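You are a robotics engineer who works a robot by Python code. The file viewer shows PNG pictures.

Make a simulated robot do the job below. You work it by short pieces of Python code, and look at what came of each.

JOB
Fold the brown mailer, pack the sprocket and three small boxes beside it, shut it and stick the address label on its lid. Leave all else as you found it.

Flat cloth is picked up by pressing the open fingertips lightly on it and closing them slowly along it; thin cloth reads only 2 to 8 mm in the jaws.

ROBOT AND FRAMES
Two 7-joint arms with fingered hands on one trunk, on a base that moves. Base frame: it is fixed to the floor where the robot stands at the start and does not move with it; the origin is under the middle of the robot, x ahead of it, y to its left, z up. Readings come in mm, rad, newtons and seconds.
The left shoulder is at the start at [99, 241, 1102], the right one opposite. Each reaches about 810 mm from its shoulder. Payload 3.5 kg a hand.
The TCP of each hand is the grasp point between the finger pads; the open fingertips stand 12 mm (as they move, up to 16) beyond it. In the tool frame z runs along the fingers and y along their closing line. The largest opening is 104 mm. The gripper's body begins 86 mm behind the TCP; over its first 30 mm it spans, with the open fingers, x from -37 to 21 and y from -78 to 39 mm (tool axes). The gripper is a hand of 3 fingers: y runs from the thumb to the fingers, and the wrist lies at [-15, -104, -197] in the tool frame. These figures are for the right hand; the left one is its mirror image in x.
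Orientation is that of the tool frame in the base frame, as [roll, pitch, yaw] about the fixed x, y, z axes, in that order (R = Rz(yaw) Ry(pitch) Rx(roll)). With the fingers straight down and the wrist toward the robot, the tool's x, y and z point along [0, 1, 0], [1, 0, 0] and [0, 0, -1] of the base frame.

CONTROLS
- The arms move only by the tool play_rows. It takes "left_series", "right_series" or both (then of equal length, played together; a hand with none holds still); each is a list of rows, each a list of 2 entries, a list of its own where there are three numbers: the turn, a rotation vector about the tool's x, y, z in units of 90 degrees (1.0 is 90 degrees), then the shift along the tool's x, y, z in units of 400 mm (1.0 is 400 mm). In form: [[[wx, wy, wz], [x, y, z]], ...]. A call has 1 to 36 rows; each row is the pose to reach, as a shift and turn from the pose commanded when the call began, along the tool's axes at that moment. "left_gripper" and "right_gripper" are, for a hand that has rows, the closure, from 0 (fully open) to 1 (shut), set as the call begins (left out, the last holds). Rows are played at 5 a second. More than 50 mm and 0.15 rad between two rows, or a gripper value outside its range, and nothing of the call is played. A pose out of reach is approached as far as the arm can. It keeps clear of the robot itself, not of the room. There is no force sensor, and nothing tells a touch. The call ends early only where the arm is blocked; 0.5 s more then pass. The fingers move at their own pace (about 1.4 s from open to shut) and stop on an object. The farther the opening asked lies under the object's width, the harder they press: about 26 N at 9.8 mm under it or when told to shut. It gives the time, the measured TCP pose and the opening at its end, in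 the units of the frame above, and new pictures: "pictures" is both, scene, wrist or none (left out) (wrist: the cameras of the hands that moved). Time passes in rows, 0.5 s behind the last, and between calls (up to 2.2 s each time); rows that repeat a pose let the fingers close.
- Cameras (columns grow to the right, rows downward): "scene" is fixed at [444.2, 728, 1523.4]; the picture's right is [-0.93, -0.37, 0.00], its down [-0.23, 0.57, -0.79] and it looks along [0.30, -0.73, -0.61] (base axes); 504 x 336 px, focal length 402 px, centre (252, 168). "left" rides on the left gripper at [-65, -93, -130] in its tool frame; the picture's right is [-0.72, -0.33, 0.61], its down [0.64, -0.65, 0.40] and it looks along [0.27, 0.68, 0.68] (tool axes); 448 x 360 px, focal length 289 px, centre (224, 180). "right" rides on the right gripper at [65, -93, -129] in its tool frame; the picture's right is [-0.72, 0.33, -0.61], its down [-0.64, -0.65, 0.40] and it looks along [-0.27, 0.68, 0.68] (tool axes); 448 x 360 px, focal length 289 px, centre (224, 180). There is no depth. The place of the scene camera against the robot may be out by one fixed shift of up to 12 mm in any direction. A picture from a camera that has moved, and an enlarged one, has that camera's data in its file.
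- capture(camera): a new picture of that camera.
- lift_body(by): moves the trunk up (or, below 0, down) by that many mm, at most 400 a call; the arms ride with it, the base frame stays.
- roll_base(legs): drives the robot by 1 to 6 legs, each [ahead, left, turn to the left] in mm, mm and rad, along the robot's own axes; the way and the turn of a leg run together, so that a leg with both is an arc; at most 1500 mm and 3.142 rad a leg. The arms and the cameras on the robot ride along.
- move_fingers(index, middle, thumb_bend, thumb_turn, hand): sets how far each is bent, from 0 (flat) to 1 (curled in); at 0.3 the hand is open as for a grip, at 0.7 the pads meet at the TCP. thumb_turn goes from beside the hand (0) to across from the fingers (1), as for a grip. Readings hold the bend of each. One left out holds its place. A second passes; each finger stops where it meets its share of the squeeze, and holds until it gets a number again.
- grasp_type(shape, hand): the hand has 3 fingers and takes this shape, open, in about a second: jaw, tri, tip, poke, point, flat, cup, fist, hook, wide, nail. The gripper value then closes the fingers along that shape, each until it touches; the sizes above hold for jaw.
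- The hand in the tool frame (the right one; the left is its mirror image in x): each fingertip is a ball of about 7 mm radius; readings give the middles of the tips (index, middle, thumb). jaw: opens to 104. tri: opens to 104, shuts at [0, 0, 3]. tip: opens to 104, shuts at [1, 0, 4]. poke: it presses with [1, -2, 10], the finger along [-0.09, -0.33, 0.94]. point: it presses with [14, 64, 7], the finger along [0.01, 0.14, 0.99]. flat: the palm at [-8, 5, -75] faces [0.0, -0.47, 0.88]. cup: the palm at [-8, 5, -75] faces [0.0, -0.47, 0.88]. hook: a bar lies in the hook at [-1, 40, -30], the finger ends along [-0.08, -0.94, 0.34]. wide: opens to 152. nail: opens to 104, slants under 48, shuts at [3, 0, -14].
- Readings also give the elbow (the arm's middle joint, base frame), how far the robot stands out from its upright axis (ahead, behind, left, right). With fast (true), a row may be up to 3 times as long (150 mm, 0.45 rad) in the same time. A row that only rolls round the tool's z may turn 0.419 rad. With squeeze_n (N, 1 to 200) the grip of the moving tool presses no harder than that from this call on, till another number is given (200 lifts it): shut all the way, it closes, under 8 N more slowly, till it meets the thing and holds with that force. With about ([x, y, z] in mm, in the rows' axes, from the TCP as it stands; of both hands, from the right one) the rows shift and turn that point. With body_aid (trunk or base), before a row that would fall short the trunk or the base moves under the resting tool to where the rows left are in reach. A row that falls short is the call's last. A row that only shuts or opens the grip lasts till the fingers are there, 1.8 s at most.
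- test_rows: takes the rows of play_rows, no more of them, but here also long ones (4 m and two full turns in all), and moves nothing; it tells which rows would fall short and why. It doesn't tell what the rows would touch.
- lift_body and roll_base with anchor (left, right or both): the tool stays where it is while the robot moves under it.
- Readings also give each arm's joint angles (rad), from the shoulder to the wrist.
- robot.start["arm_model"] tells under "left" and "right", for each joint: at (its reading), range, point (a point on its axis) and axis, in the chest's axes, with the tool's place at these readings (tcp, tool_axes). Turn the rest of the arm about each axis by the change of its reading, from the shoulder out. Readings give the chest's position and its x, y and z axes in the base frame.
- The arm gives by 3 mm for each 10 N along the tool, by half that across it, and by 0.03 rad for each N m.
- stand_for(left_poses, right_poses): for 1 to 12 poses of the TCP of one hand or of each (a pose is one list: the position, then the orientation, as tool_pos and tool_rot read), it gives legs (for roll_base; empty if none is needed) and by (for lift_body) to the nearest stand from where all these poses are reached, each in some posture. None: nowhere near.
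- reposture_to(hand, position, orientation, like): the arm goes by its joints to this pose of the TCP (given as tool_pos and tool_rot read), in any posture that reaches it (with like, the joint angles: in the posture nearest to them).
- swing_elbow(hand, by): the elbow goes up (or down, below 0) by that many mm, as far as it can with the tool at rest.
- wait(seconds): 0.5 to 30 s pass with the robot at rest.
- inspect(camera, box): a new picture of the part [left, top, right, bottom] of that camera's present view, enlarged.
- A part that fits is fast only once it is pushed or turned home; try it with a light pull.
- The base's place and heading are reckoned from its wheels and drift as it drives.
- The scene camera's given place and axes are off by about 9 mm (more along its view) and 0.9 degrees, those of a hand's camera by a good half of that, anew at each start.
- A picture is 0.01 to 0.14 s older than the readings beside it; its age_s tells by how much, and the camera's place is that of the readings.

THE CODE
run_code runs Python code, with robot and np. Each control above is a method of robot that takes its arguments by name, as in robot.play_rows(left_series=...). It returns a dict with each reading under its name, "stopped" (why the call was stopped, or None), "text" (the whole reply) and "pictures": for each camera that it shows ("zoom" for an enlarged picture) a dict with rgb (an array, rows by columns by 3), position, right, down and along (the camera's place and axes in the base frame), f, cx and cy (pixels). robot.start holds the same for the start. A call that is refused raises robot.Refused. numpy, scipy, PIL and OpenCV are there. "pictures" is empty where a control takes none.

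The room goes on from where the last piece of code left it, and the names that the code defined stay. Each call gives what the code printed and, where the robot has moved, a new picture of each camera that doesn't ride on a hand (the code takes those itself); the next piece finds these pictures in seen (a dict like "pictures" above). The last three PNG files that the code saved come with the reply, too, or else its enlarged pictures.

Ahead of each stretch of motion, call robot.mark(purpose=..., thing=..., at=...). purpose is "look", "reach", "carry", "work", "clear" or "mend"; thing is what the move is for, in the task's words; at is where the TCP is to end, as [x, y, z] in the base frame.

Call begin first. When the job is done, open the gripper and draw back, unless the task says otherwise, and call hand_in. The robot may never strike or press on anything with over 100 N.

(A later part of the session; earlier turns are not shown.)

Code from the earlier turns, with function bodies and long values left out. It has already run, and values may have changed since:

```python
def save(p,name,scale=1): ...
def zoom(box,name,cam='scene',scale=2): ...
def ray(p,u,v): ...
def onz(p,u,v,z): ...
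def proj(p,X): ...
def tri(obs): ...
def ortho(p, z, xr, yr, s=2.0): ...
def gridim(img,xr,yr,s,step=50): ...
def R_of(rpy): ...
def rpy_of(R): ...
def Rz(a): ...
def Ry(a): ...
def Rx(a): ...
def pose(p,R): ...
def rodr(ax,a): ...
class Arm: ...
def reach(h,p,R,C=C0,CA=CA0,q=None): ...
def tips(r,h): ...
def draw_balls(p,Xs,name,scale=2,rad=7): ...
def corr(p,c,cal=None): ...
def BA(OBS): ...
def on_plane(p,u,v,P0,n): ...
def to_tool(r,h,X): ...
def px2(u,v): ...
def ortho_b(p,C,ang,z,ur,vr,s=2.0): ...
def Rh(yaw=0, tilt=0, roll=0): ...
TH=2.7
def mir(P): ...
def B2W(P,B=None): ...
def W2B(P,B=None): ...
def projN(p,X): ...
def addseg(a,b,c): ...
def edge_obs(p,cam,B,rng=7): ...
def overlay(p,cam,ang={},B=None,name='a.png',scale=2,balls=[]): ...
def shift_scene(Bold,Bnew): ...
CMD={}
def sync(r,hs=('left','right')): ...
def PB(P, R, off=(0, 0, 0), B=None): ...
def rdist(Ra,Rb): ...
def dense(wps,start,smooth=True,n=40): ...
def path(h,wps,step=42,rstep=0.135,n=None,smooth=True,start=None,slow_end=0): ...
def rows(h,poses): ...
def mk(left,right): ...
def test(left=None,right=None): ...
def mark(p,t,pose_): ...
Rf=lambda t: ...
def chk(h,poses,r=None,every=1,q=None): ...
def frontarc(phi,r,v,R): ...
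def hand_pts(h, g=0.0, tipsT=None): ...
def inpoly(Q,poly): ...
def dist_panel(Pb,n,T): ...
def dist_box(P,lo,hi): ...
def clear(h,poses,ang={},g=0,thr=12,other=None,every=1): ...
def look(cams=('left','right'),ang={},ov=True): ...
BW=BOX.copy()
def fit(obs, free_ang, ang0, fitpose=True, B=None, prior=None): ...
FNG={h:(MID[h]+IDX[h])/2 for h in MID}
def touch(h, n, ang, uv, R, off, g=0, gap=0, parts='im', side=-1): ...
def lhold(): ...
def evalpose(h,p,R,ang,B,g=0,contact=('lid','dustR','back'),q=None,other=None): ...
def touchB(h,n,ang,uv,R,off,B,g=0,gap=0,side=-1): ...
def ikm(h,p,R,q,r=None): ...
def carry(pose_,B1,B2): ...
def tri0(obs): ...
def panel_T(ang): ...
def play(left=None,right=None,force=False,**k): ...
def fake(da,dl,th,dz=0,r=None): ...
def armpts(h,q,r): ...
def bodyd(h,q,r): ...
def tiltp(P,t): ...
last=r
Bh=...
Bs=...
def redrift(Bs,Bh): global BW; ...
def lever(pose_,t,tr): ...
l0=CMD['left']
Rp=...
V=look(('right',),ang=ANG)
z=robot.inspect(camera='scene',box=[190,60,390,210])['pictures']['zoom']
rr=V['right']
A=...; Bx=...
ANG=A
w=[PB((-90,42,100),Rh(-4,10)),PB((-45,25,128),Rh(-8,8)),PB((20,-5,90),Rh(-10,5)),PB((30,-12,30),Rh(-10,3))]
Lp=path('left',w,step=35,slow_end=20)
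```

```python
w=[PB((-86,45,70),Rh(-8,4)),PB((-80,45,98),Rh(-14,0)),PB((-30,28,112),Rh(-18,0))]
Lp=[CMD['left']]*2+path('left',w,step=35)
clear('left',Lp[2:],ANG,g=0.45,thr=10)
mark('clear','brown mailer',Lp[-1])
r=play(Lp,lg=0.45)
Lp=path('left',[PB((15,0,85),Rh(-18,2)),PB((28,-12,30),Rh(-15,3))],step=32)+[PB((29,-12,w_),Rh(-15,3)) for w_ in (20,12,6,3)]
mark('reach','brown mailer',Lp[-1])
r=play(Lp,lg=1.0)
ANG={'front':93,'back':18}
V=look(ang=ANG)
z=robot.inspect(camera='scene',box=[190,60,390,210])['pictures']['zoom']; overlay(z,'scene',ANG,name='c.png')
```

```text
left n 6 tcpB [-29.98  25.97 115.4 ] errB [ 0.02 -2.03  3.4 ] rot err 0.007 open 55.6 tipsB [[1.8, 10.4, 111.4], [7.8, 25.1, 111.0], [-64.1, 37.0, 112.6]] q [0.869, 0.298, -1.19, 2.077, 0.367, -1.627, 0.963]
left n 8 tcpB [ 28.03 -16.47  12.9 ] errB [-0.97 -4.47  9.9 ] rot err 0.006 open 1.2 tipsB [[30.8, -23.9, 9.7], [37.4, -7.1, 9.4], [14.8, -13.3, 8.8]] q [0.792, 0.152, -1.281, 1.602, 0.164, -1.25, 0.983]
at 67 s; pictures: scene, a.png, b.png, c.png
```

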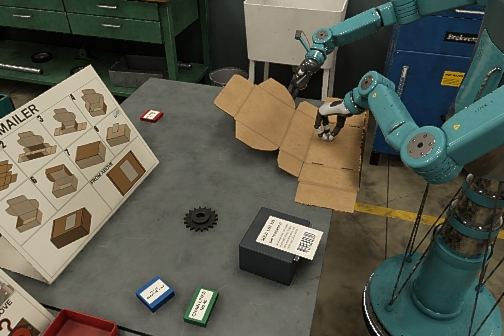

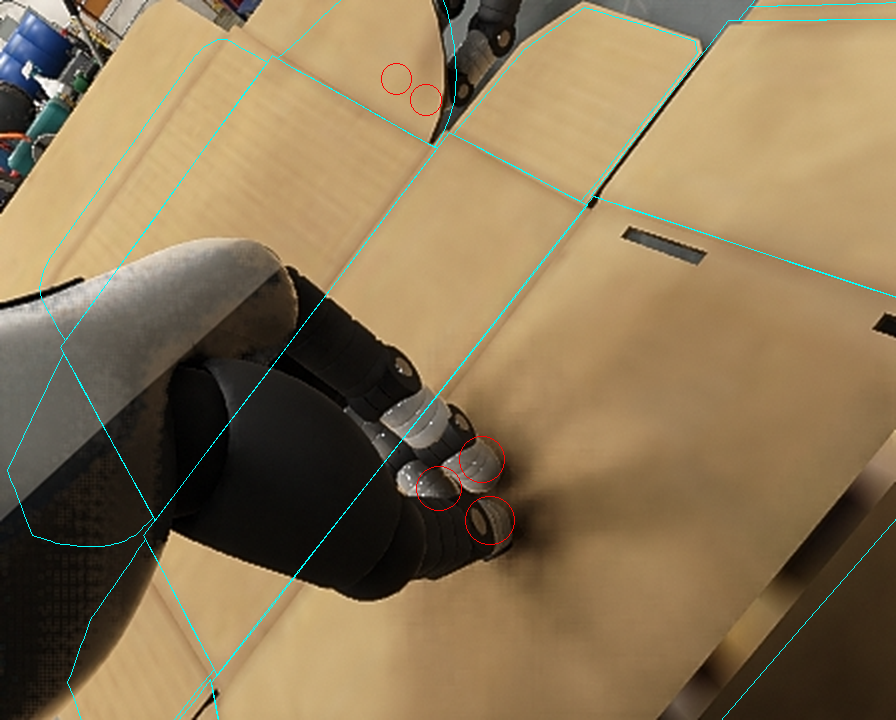

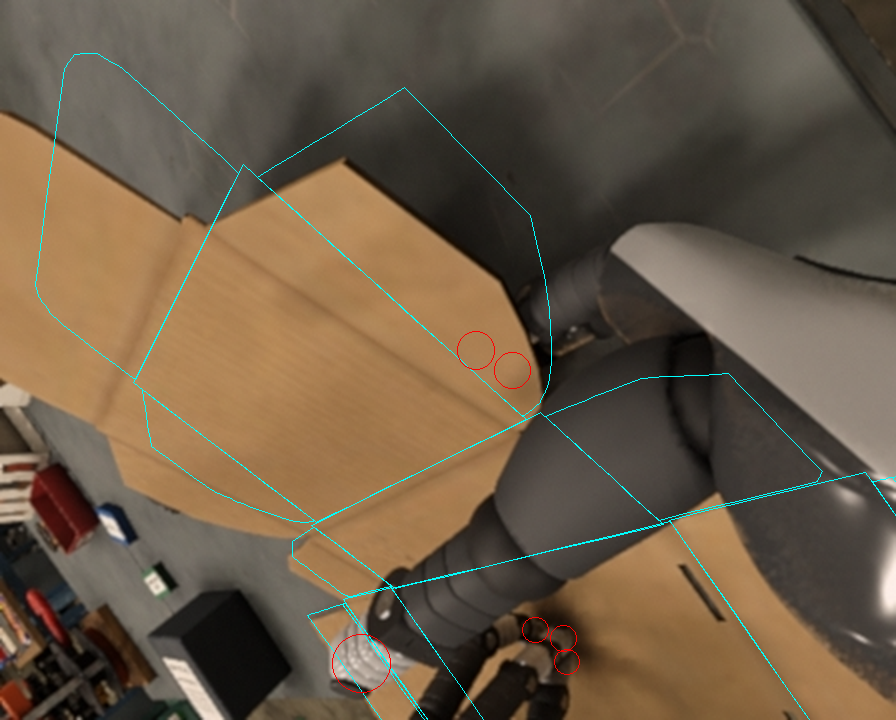

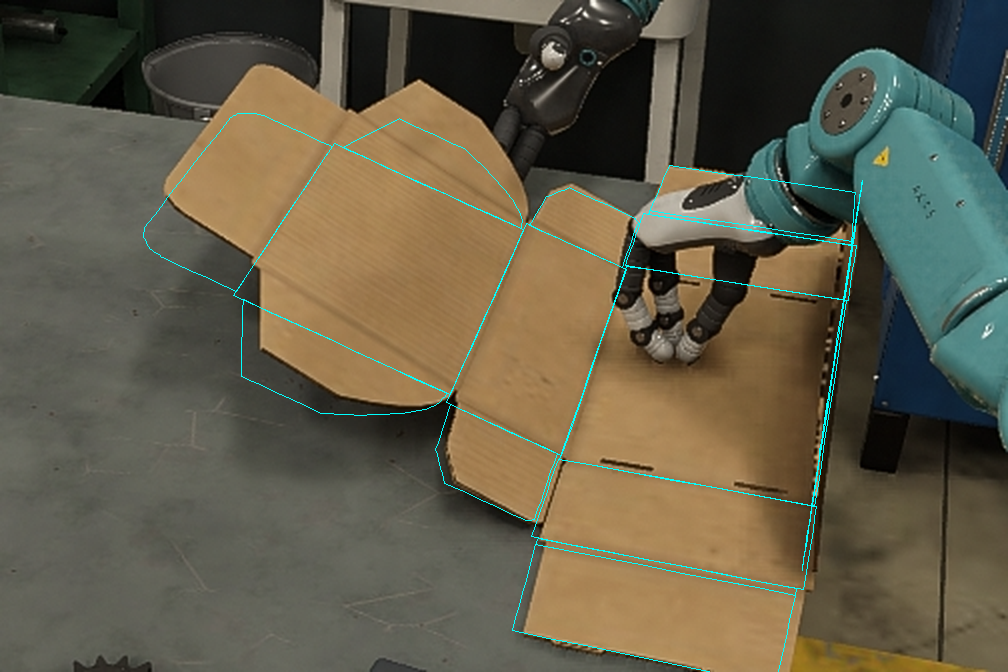

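```python
rr=V['right']; l=V['left']
Bx,A=fit([(z,'scene',627,465,'base',(40,111.5)),(z,'scene',761,488,'base',(-40,111.5)),(z,'scene',420,81,'dustR',(271,-175)),(z,'scene',262,348,'dustL',(271,175)),(z,'scene',525,631,'rollL',(70.5,278.5)),
 (rr,'right',345,158,'dustR',(271,-175)),(rr,'right',501,281,'dustR',(218.5,-175)),(rr,'right',187,215,'lid',(301.5,-106)),(rr,'right',701,592,'base',(40,-111.5)),
 (l,'left',664,246,'base',(40,-111.5)),(l,'left',591,207,'base',(78,-116)),(l,'left',583,2,'earBR',(136,-186)),(l,'left',231,27,'lid',(301.5,-106))],['back','lid','dustR'],dict(ANG,lid=10))
BOX=Bx.copy(); ANG=A
print(W2B(tips(last,'right')), last['right_fingertips'])
AL=[18,30,45,60,75,90,100,120,137]
def Rback(al):
    be=np.interp(al,AL,[22,30,40,50,62,74,82,94,104]); ta=np.interp(al,AL,[93,99,103,105,105,105,105,105,105]); ga=np.interp(al,AL,[0,0,0,0,-3,-6,-9,-13,-15])
    return Ry(-be)@Rh(-90-ga,-ta)
def backpose(al,lead=14,gap=0,ss=186,vv=-108):
    ang=dict(front=93,back=al,lid=lead); return touchB('right','lid',ang,(ss,vv),Rback(al+lead*0.5),FNG['right'],BOX,gap=gap)
for al in (20,30,45,60,75,85,100,120,137):
    p=backpose(al); print(al,np.round(W2B(p[0]+p[1]@FNG['right'])),evalpose('right',*p,dict(front=93,back=al,lid=14),BOX),'%.2f'%ikm('right',*p,last['right_joint angles'])[1],end=' ')
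    clear('left',[(np.array(last['left_tool_pos']),CMD['left'][1])],dict(front=93,back=al,lid=14),g=1,thr=8,other=([p],0))
```

```text
B [ 569.23 -261.88    5.31  852.8 ] in table frame [-102.79  -72.5     0.  ] -0.1657354856232205 {'back': 22.9, 'lid': 4.4, 'dustR': 10.0} res [ 0.55 -0.23  0.02 -0.08 -0.11  0.17  0.15  1.09 -0.94  1.61  0.14  0.71  0.23 -0.09  1.39  0.6   1.13  1.1  -2.1  -1.19 -1.87 -0.99 -1.41 -0.42  0.1  -2.61]
[[ 187.02 -125.07   42.99]
 [ 172.4  -124.51   32.01]
 [ 141.99 -130.53  147.03]] [[6.2, 53.4, 3.8], [-11.3, 58.7, 3.3], [-0.2, -59.9, 1.8]]
20 [ 181. -108.   35.] (np.float64(-4.224368179161728), 'dustR/i') 0.56 l 0 ['base/t 2', 'table/t 5']
30 [ 173. -108.   53.] (np.float64(-0.4897068507458009), 'dustR/i') 0.52 l 0 ['base/t 2', 'table/t 5']
45 [ 157. -108.   76.] (np.float64(4.165714498440536), 'dustR/i') 0.48 l 0 ['base/t 2', 'table/t 5']
60 [ 135. -108.   94.] (np.float64(6.72831110107488), 'dustR/i') 0.45 l 0 ['base/t 2', 'table/t 5']
75 [ 109. -108.  105.] (np.float64(8.46530311969238), 'dustR/i') 0.43 l 0 ['base/t 2', 'table/t 5']
85 [  90. -108.  109.] (np.float64(9.618625508279132), 'dustR/i') 0.43 l 0 ['base/t 2', 'back/m 3', 'lid/m 7', 'table/t 5']
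100 [  61. -108.  109.] (np.float64(12.000000000000112), 'dustR/m') 0.43 l 0 ['base/t 2', 'back/m -9', 'lid/palm2 -17', 'table/t 5']
120 [  25. -108.   98.] (np.float64(12.000000000000021), 'dustR/m') 0.44 l 0 ['base/t 2', 'back/i -8', 'lid/wrist -25', 'tuck/wrist -37', 'table/t 5']
137 [  -1. -108.   80.] (np.float64(9.088757575401727), 'earFR/t') 0.45 l 0 ['base/t 2', 'back/i -8', 'lid/t -13', 'table/t 5']
at 67 s; pictures: none, as the robot has not moved
```

```python
Rp=path('right',[backpose(32,6,vv=-119),backpose(45,8,vv=-113),backpose(60,8,vv=-110),backpose(72,8),backpose(82,8)],step=16,rstep=0.1)
mark('work','brown mailer',Rp[-1])
r=play(right=Rp); ANG=dict(front=93,back=80,lid=8)
V=look(ang=ANG)
z=robot.inspect(camera='scene',box=[190,50,390,210])['pictures']['zoom']; overlay(z,'scene',ANG,name='c.png')
```

```text
right n 10 tcpB [  44.9  -126.01  129.6 ] errB [-2.32  0.21  0.14] rot err 0.005 open 101.4 tipsB [[92.0, -107.6, 118.2], [93.6, -108.8, 99.3], [-10.0, -139.7, 149.5]] q [0.431, 0.876, -0.702, 1.499, 2.459, -0.754, 0.134]
at 70 s; pictures: scene, a.png, b.png, c.png
```

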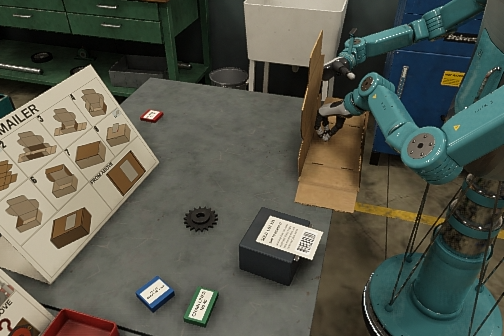

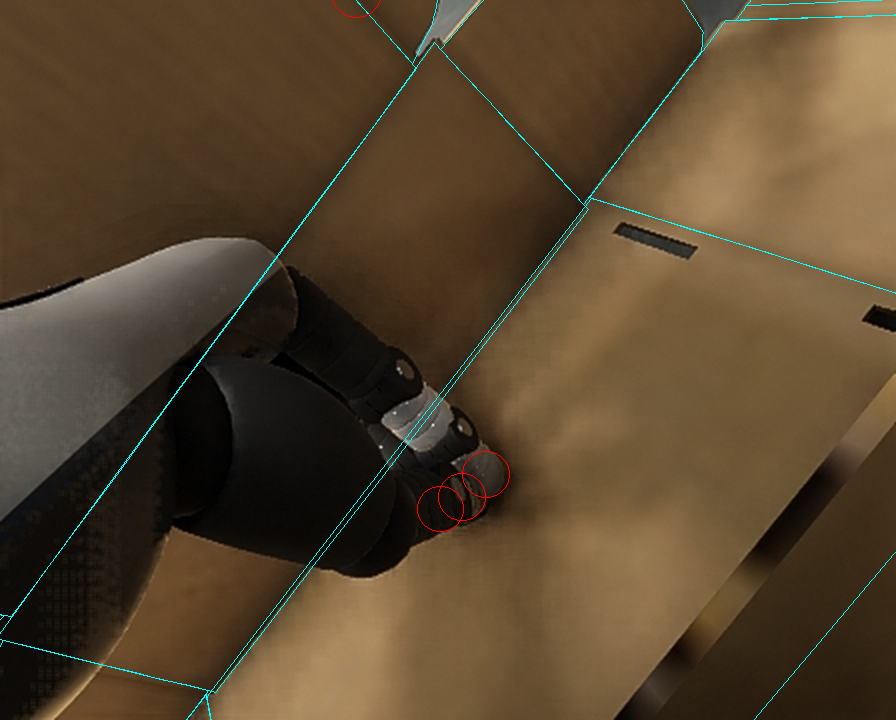

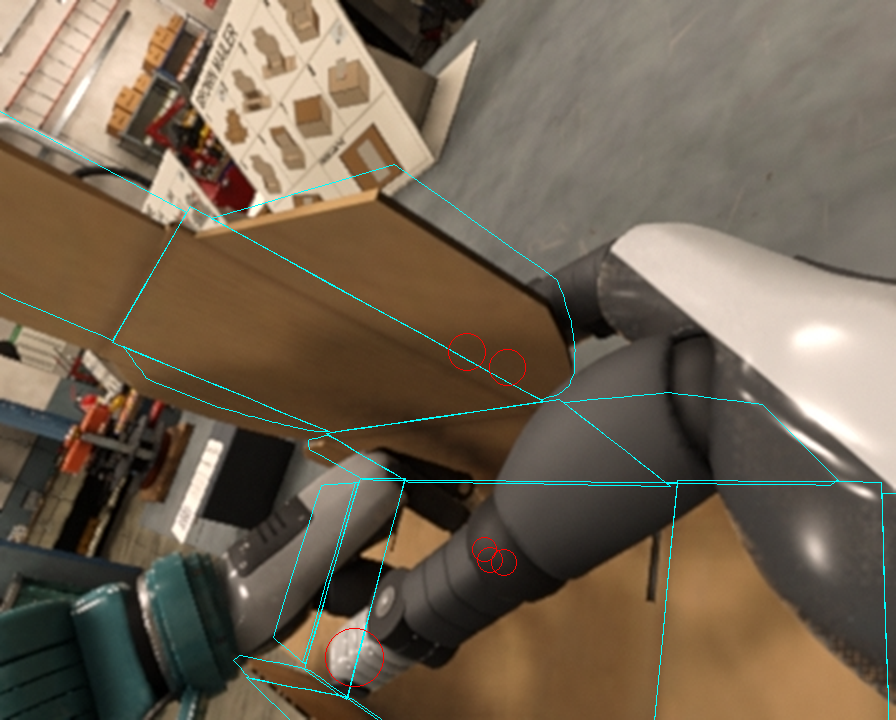

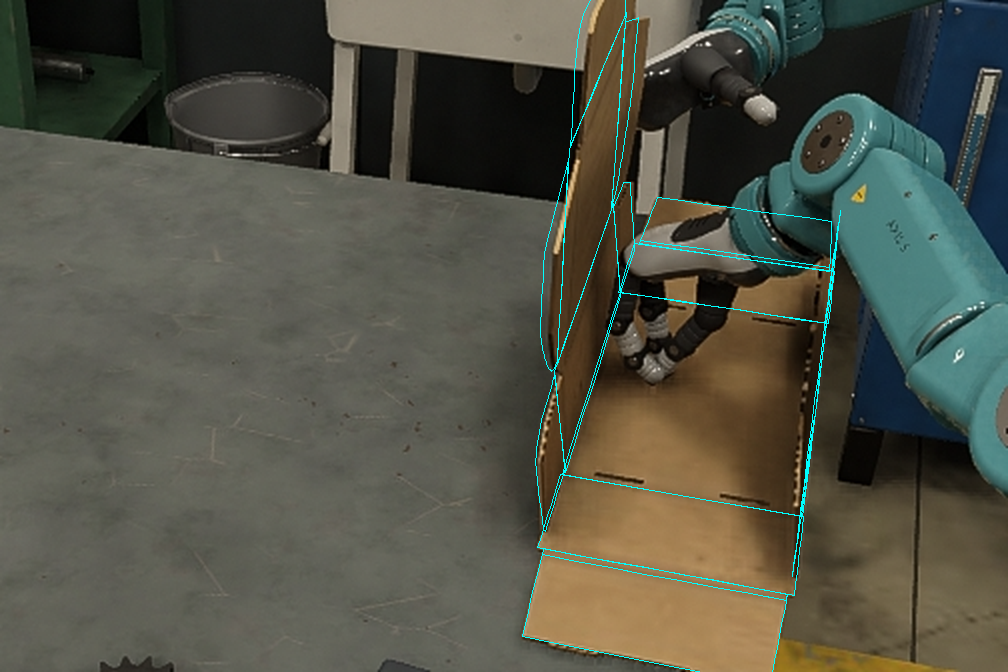

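```python
Rp=path('right',[backpose(60,5),backpose(36,2,vv=-112)],step=32,rstep=0.14)
pl,Rl=CMD['left']
w=[PB((26,-10,45),Rh(-18,2)),PB((20,110,70),Rh(-32,2)),PB((22,235,45),Rh(-37,0))]
Lp=[CMD['left']]*(len(Rp)-1)+path('left',w,step=42)
clear('left',Lp,dict(front=93,back=45),g=0.2,thr=12)
mark('reach','brown mailer',Lp[-1])
r=play(Lp[:len(Rp)+1],Rp)
r=play(Lp[len(Rp)+1:]+[PB((22,240,w_),Rh(-37,0)) for w_ in (22,12,4,-1)],lg=0.2)
ANG=dict(front=93,back=38,lid=2)
V=look(ang=ANG)
z=robot.inspect(camera='scene',box=[190,50,390,210])['pictures']['zoom']; overlay(z,'scene',ANG,name='c.png')
```

```text
l 0 ['base/t -8', 'back/m -7', 'table/t -7']
l 1 ['base/t -8', 'back/m -7', 'table/t -7']
l 2 ['base/t -8', 'back/m -7', 'table/t -7']
l 3 ['base/t -8', 'back/m -7', 'table/t -7']
left n 6 tcpB [21.98 14.31 61.9 ] errB [-0.08 -1.01  3.1 ] rot err 0.005 open 0.1 tipsB [[20.0, 8.0, 58.7], [27.0, 24.9, 59.9], [22.1, 16.4, 60.8]] q [0.86, 0.29, -1.239, 1.813, 0.34, -1.309, 0.857]
right n 5 tcpB [ 138.8  -129.32  105.1 ] errB [-0.65 -2.86  0.07] rot err 0.004 open 103.6 tipsB [[175.9, -116.3, 63.1], [162.1, -115.0, 51.9], [104.8, -138.9, 153.5]] q [0.829, 0.709, -1.004, 1.019, 2.416, -0.937, 0.766]
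left n 10 tcpB [ 25.6  236.93   9.9 ] errB [ 3.6  -3.07 10.9 ] rot err 0.010 open 82.2 tipsB [[60.1, 203.6, 6.4], [69.5, 217.5, 7.2], [-14.5, 268.6, 6.5]] q [0.812, 0.895, -1.183, 1.773, 0.93, -0.733, 0.15]
at 74 s; pictures: scene, a.png, b.png, c.png
```

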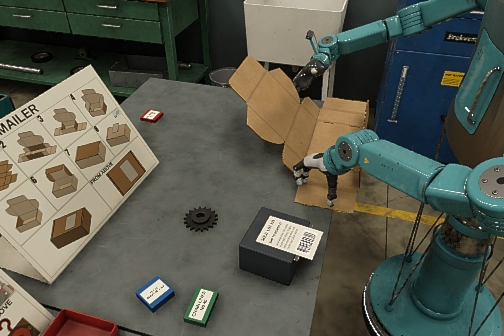

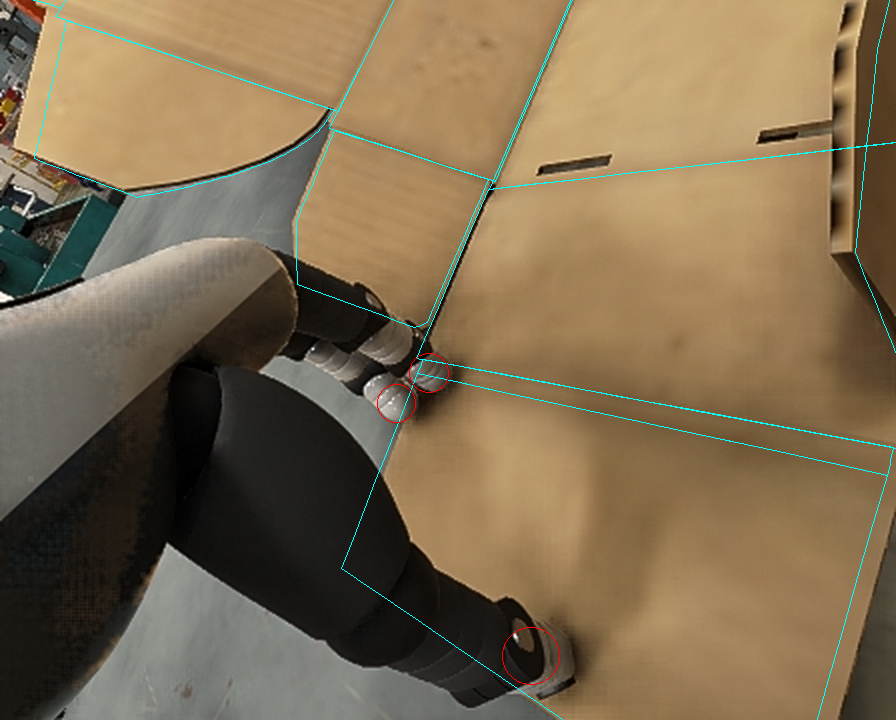

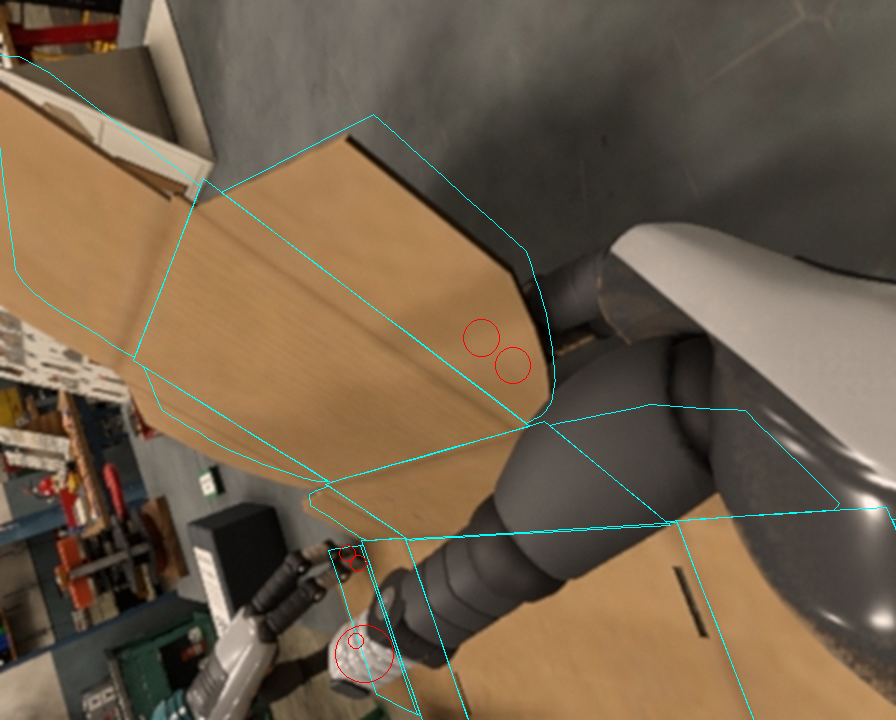

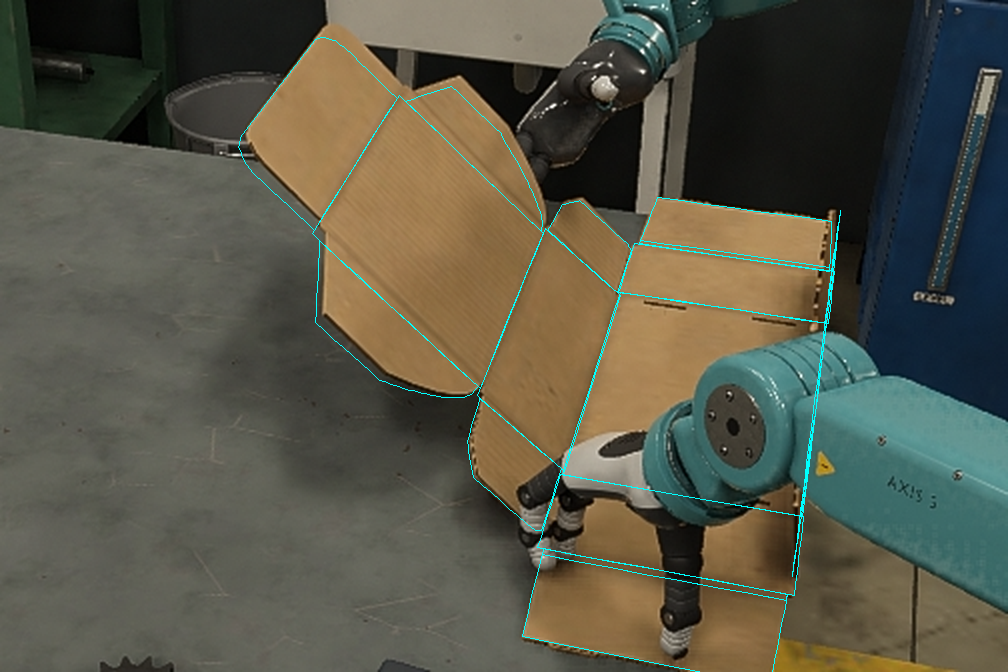

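```python
def meas(h): return (np.array(last[h+'_tool_pos']),R_of(last[h+'_tool_rot']))
for al in (80,90,100,110,120,137):
    print(al,end=' '); clear('left',[meas('left')],dict(front=93,back=al,lid=12),g=0.2,thr=12)
zz=zoom([260,160,340,210],'a.png')
c=corr(V['left'],'left'); cz=corr(zz,'scene')
print(last['left_fingertips'])
```

```text
80 l 0 ['sideL/i 2', 'stripL/i -0', 'rollL/t -0', 'table/t 2']
90 l 0 ['sideL/i 2', 'stripL/i -0', 'rollL/t -0', 'table/t 2']
100 l 0 ['earBL/i 7', 'sideL/i 2', 'stripL/i -0', 'rollL/t -0', 'table/t 2']
110 l 0 ['earBL/i 5', 'sideL/i 2', 'stripL/i -0', 'rollL/t -0', 'table/t 2']
120 l 0 ['earBL/i 6', 'sideL/i 2', 'stripL/i -0', 'rollL/t -0', 'table/t 2']
137 l 0 ['earBL/i 8', 'sideL/i 2', 'stripL/i -0', 'rollL/t -0', 'table/t 2']
[[-5.7, 47.6, 3.9], [11.0, 46.7, 3.2], [1.0, -51.1, 2.9]]
at 74 s; pictures: a.png
```

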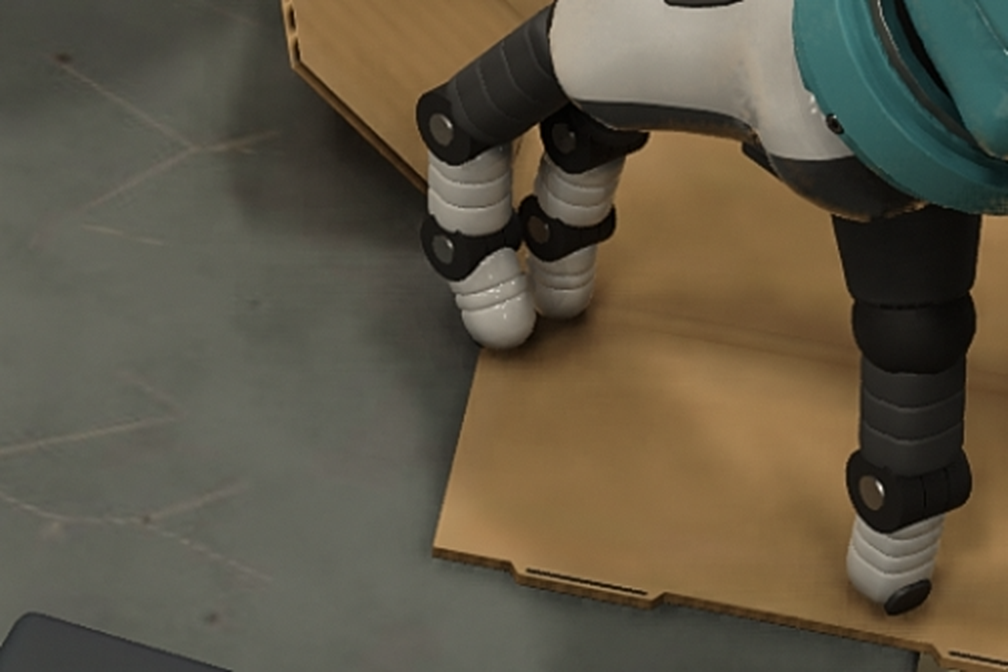

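```python
Rp=path('right',[backpose(55,6,vv=-110),backpose(75,9),backpose(95,11),backpose(110,12)],step=22,rstep=0.12)
mark('work','brown mailer',Rp[-1])
r=play(right=Rp); ANG=dict(front=93,back=108,lid=14)
V=look(ang=ANG)
z=robot.inspect(camera='scene',box=[190,50,390,210])['pictures']['zoom']; overlay(z,'scene',ANG,name='c.png')
```

```text
right n 9 tcpB [ -14.15 -127.05  109.6 ] errB [-2.12 -1.46 -0.31] rot err 0.006 open 101.5 tipsB [[42.3, -108.1, 113.9], [42.2, -111.6, 96.5], [-72.6, -140.4, 110.4]] q [0.134, 0.92, -0.524, 1.723, 2.442, -0.63, -0.291]
at 76 s; pictures: scene, a.png, b.png, c.png
```

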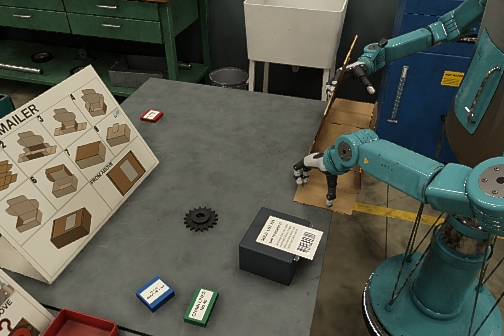

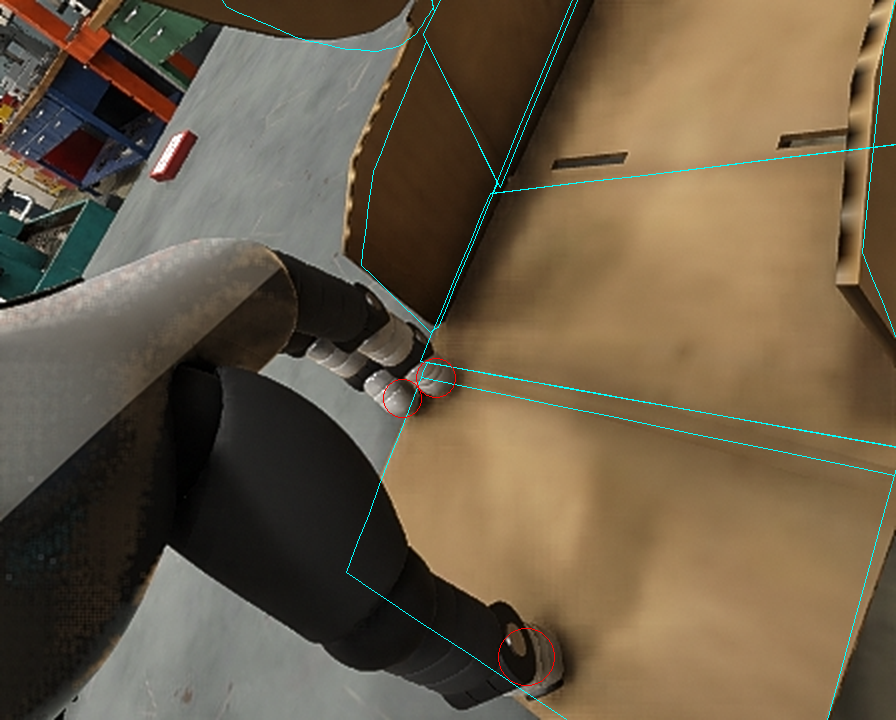

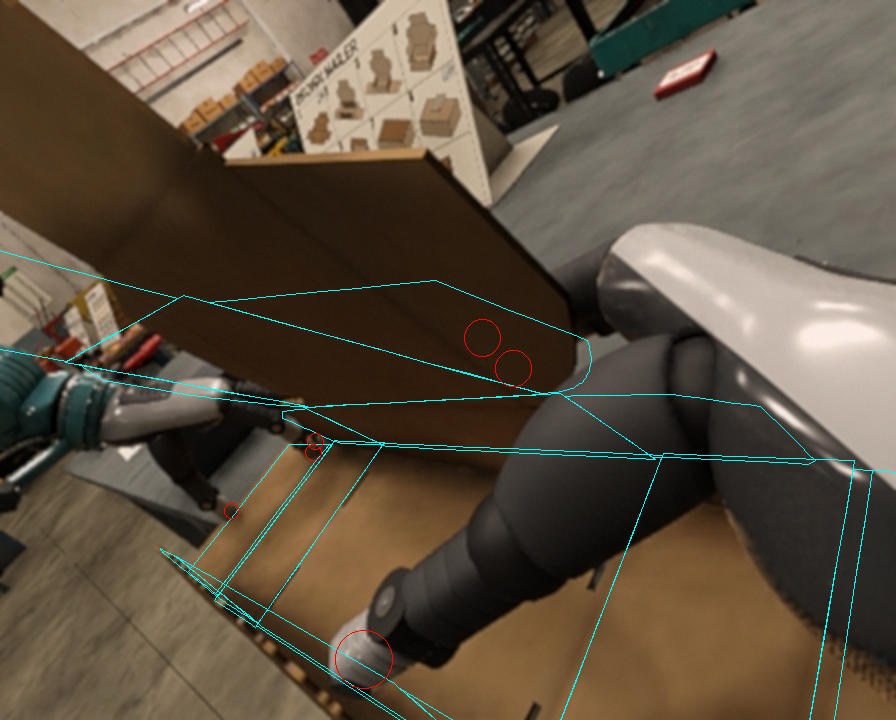

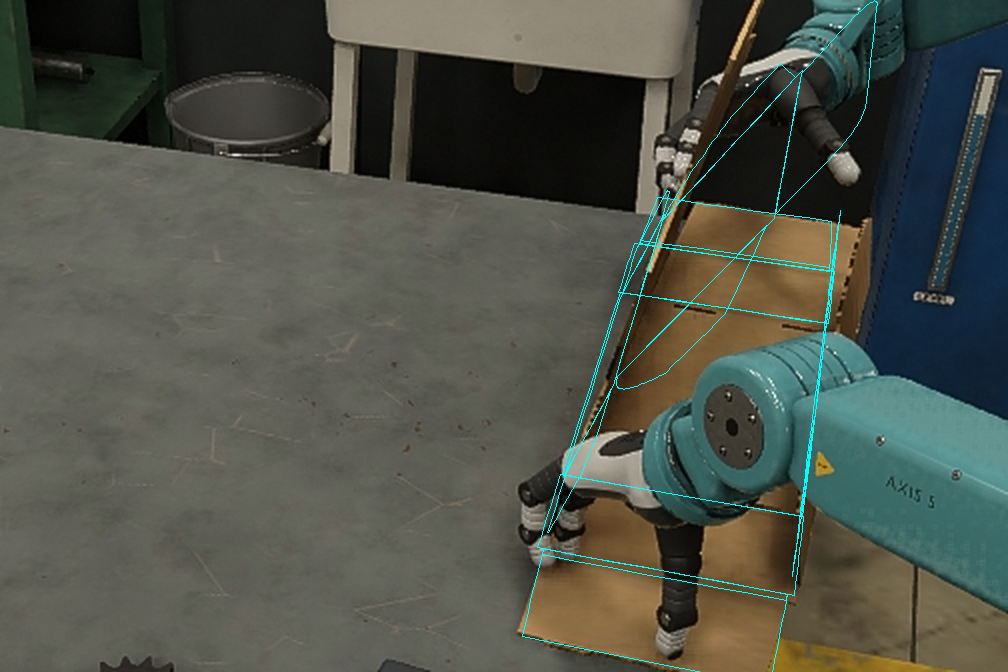

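```python
rr=V['right']; l=V['left']
Bx,A=fit([(z,'scene',694,309,'base',(40,-111.5)),(z,'scene',518,631,'rollL',(70.5,278.5)),(z,'scene',795,603,'sideL',(-77.5,197)),(z,'scene',651,271,'dustL',(218.5,175,-1)),
 (rr,'right',427,155,'dustR',(271,-175)),(rr,'right',226,163,'dustR',(295,-106)),(rr,'right',591,589,'base',(24,-111.5)),(rr,'right',536,705,'base',(-24,-111.5)),
 (l,'left',589,160,'base',(40,111.5)),(l,'left',779,141,'base',(-24,111.5)),(l,'left',347,254,'earBL',(136,186,-1))],['back','lid','dustR'],dict(ANG,back=98,lid=10))
overlay(rr,'right',A,Bx,'a.png'); overlay(z,'scene',A,Bx,'c.png')
print(W2B(tips(last,'right'),Bx),W2B(tips(last,'left'),Bx))
```

```text
B [ 554.62 -261.5     1.63  852.8 ] in table frame [-117.3   -70.72    0.  ] -3.8465834277802733 {'back': 101.3, 'lid': 0.7, 'dustR': 0.7} res [  1.69  -0.24  -0.15   0.31   0.68  -0.16 -15.53  42.59   1.26   0.62   1.32   2.31   0.47   1.3    1.84  -0.59   0.06   1.03  -0.44   1.33   1.06  -0.04]
[[  63.76 -105.92  113.86]
 [  63.87 -109.49   96.51]
 [ -48.82 -145.54  110.41]] [[ 59.74 206.29   6.5 ]
 [ 71.11 217.69   7.28]
 [-14.13 267.44   6.94]]
at 76 s; pictures: a.png, c.png
```

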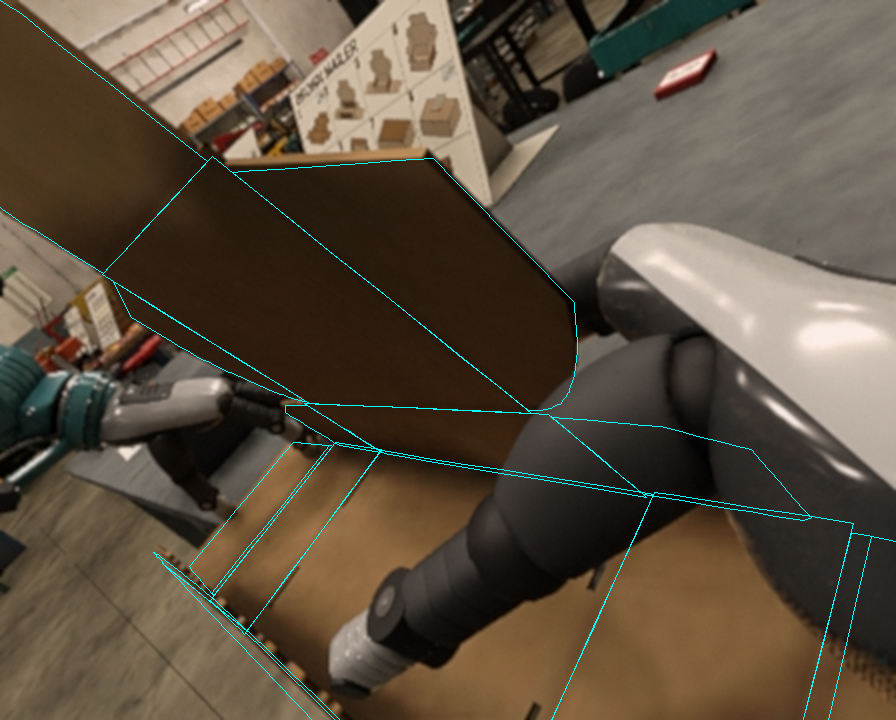

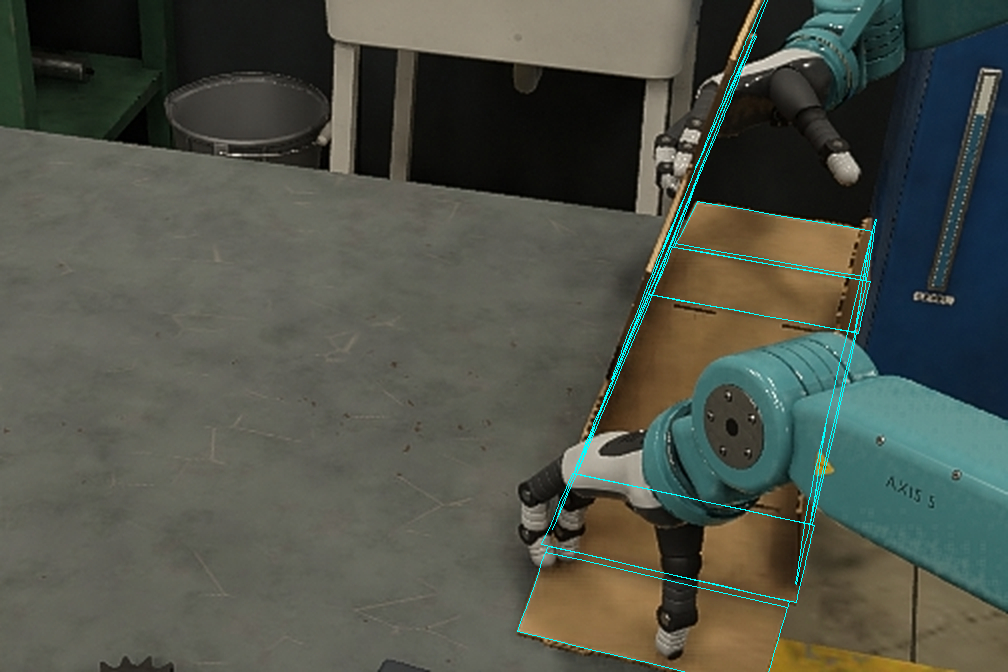

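```python
BOX=Bx.copy()
ps=[backpose(112,1,ss=185),backpose(124,1,ss=182),backpose(137,1,ss=180)]
for al,p in zip((112,124,137),ps): print(evalpose('right',*p,dict(front=94,back=al,lid=1),BOX)); clear('left',[meas('left')],dict(front=93,back=al,lid=1),g=0.2,thr=10)
Rp=path('right',ps,step=12,rstep=0.08)
mark('work','brown mailer',Rp[-1])
r=play(right=Rp); ANG=dict(front=94,back=135,lid=1)
V=look(ang=ANG)
z=robot.inspect(camera='scene',box=[210,50,410,210])['pictures']['zoom']; overlay(z,'scene',ANG,name='c.png')
```

```text
(np.float64(10.72760595022257), 'dustR/i')
l 0 ['earBL/i 7', 'sideL/i 4', 'stripL/i 1', 'rollL/t -1', 'table/t 2']
(np.float64(11.999999999999975), 'dustR/m')
l 0 ['earBL/i 9', 'sideL/i 4', 'stripL/i 1', 'rollL/t -1', 'table/t 2']
(np.float64(2.049548868376121), 'earFR/t')
l 0 ['sideL/i 4', 'stripL/i 1', 'rollL/t -1', 'table/t 2']
right n 7 tcpB [ -48.94 -126.87   72.1 ] errB [-2.49 -1.6   0.17] rot err 0.006 open 101.9 tipsB [[5.4, -107.6, 87.5], [9.0, -112.0, 70.8], [-106.3, -140.2, 60.9]] q [-0.223, 0.771, -0.286, 1.829, 2.368, -0.59, -0.641]
at 78 s; pictures: scene, a.png, b.png, c.png
```

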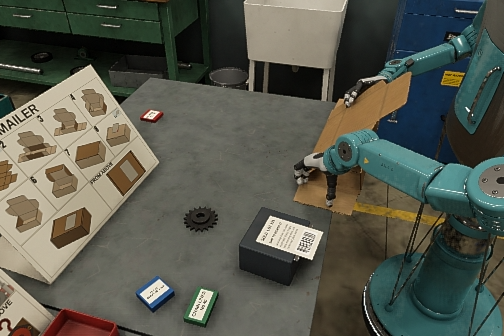

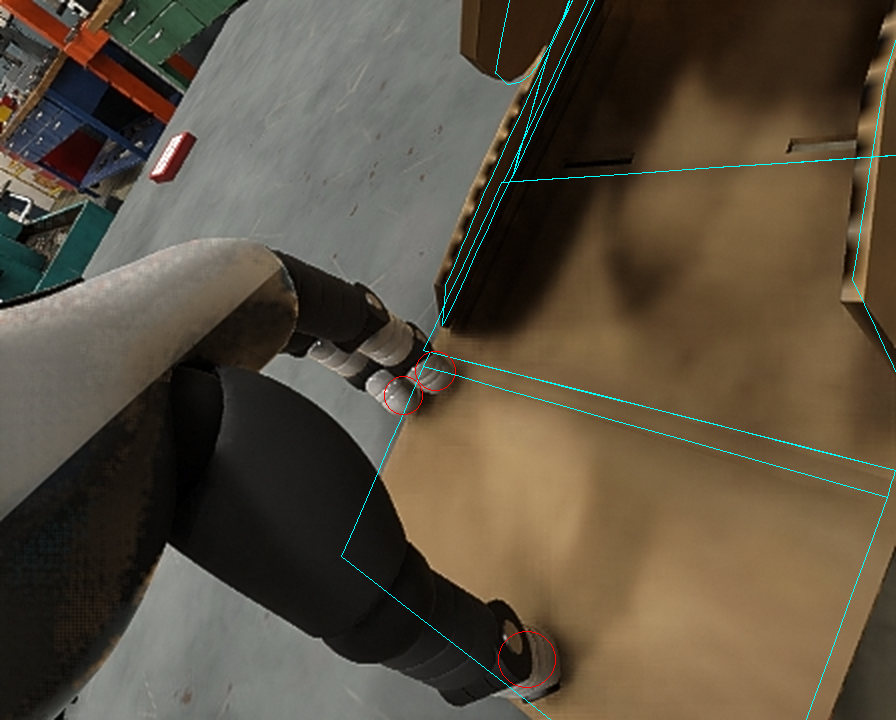

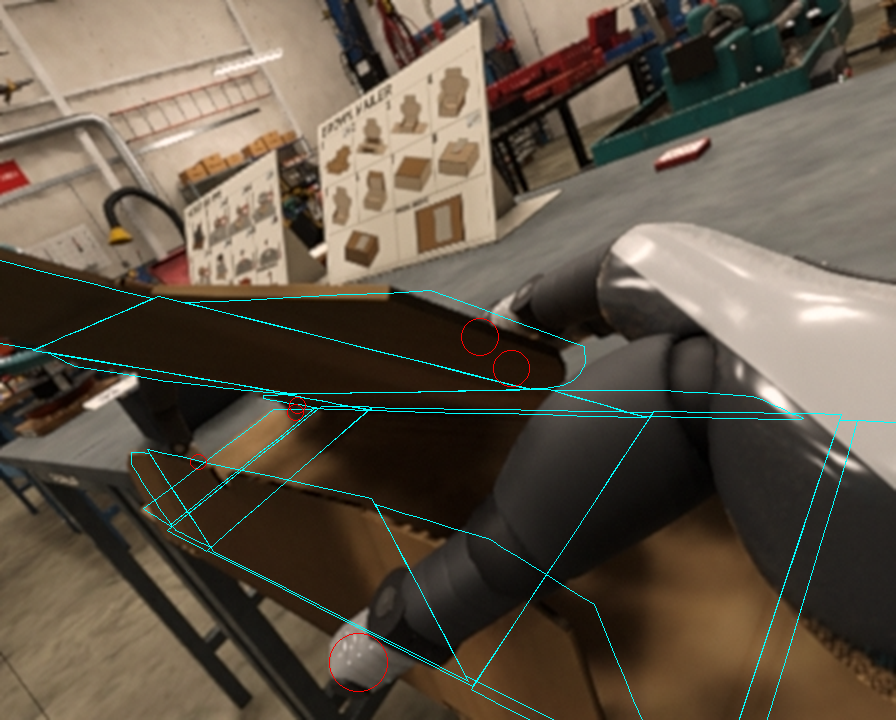

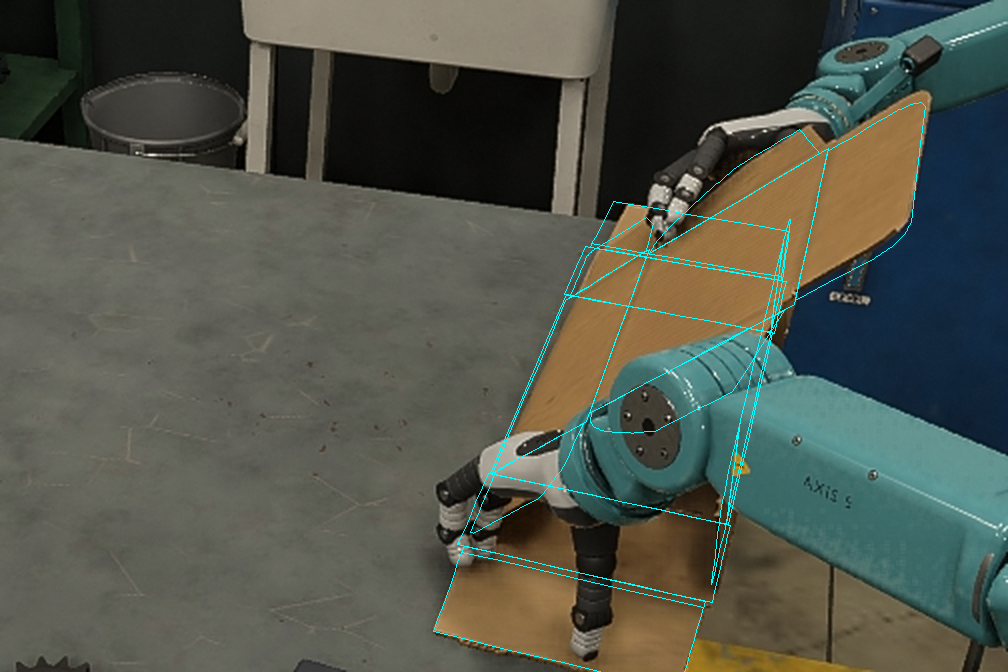

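```python
rr=V['right']; l=V['left']
Bx,A=fit([(z,'scene',433,631,'rollL',(70.5,278.5)),(z,'scene',627,205,'rollR',(70.5,-278.5)),(z,'scene',811,127,'dustR',(271,-175,-2.7)),
 (rr,'right',388,299,'dustR',(271,-175)),(l,'left',598,160,'base',(40,111.5)),(l,'left',789,145,'base',(-24,111.5)),(l,'left',436,287,'earBL',(136,186,-2.7))],['back','lid'],dict(ANG))
BOX=Bx.copy()
Rb=Rback(95)
w=[backpose(120,1,ss=183),backpose(100,1),backpose(82,1,vv=-115),PB((92,-215,112),Ry(-8)@Rb,FNG['right'])]
Rp=path('right',w,step=35,rstep=0.14); clear('right',Rp[-4:],dict(front=93,back=92),thr=8)
mark('clear','brown mailer',Rp[-1])
r=play(right=Rp); ANG=dict(front=93,back=90)
V=look(ang=ANG)
z=robot.inspect(camera='scene',box=[210,30,410,210])['pictures']['zoom']; overlay(z,'scene',ANG,name='c.png')
```

```text
B [ 547.76 -259.88    0.42  852.8 ] in table frame [-123.98  -68.46    0.  ] -5.052324431263028 {'back': 133.3, 'lid': 2.1} res [ 1.28  0.69  1.42 -0.35 -1.19 -0.03  0.08  0.58 -1.51  0.33 -1.07  0.51  0.39 -1.17]
right n 8 tcpB [  34.62 -233.88  121.4 ] errB [-2.29 -0.83  0.79] rot err 0.005 open 102.0 tipsB [[91.2, -214.8, 121.6], [89.4, -216.9, 104.2], [-23.4, -247.7, 126.8]] q [-0.056, 0.909, -0.159, 1.546, 2.484, -0.935, -0.218]
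at 81 s; pictures: scene, a.png, b.png, c.png
```

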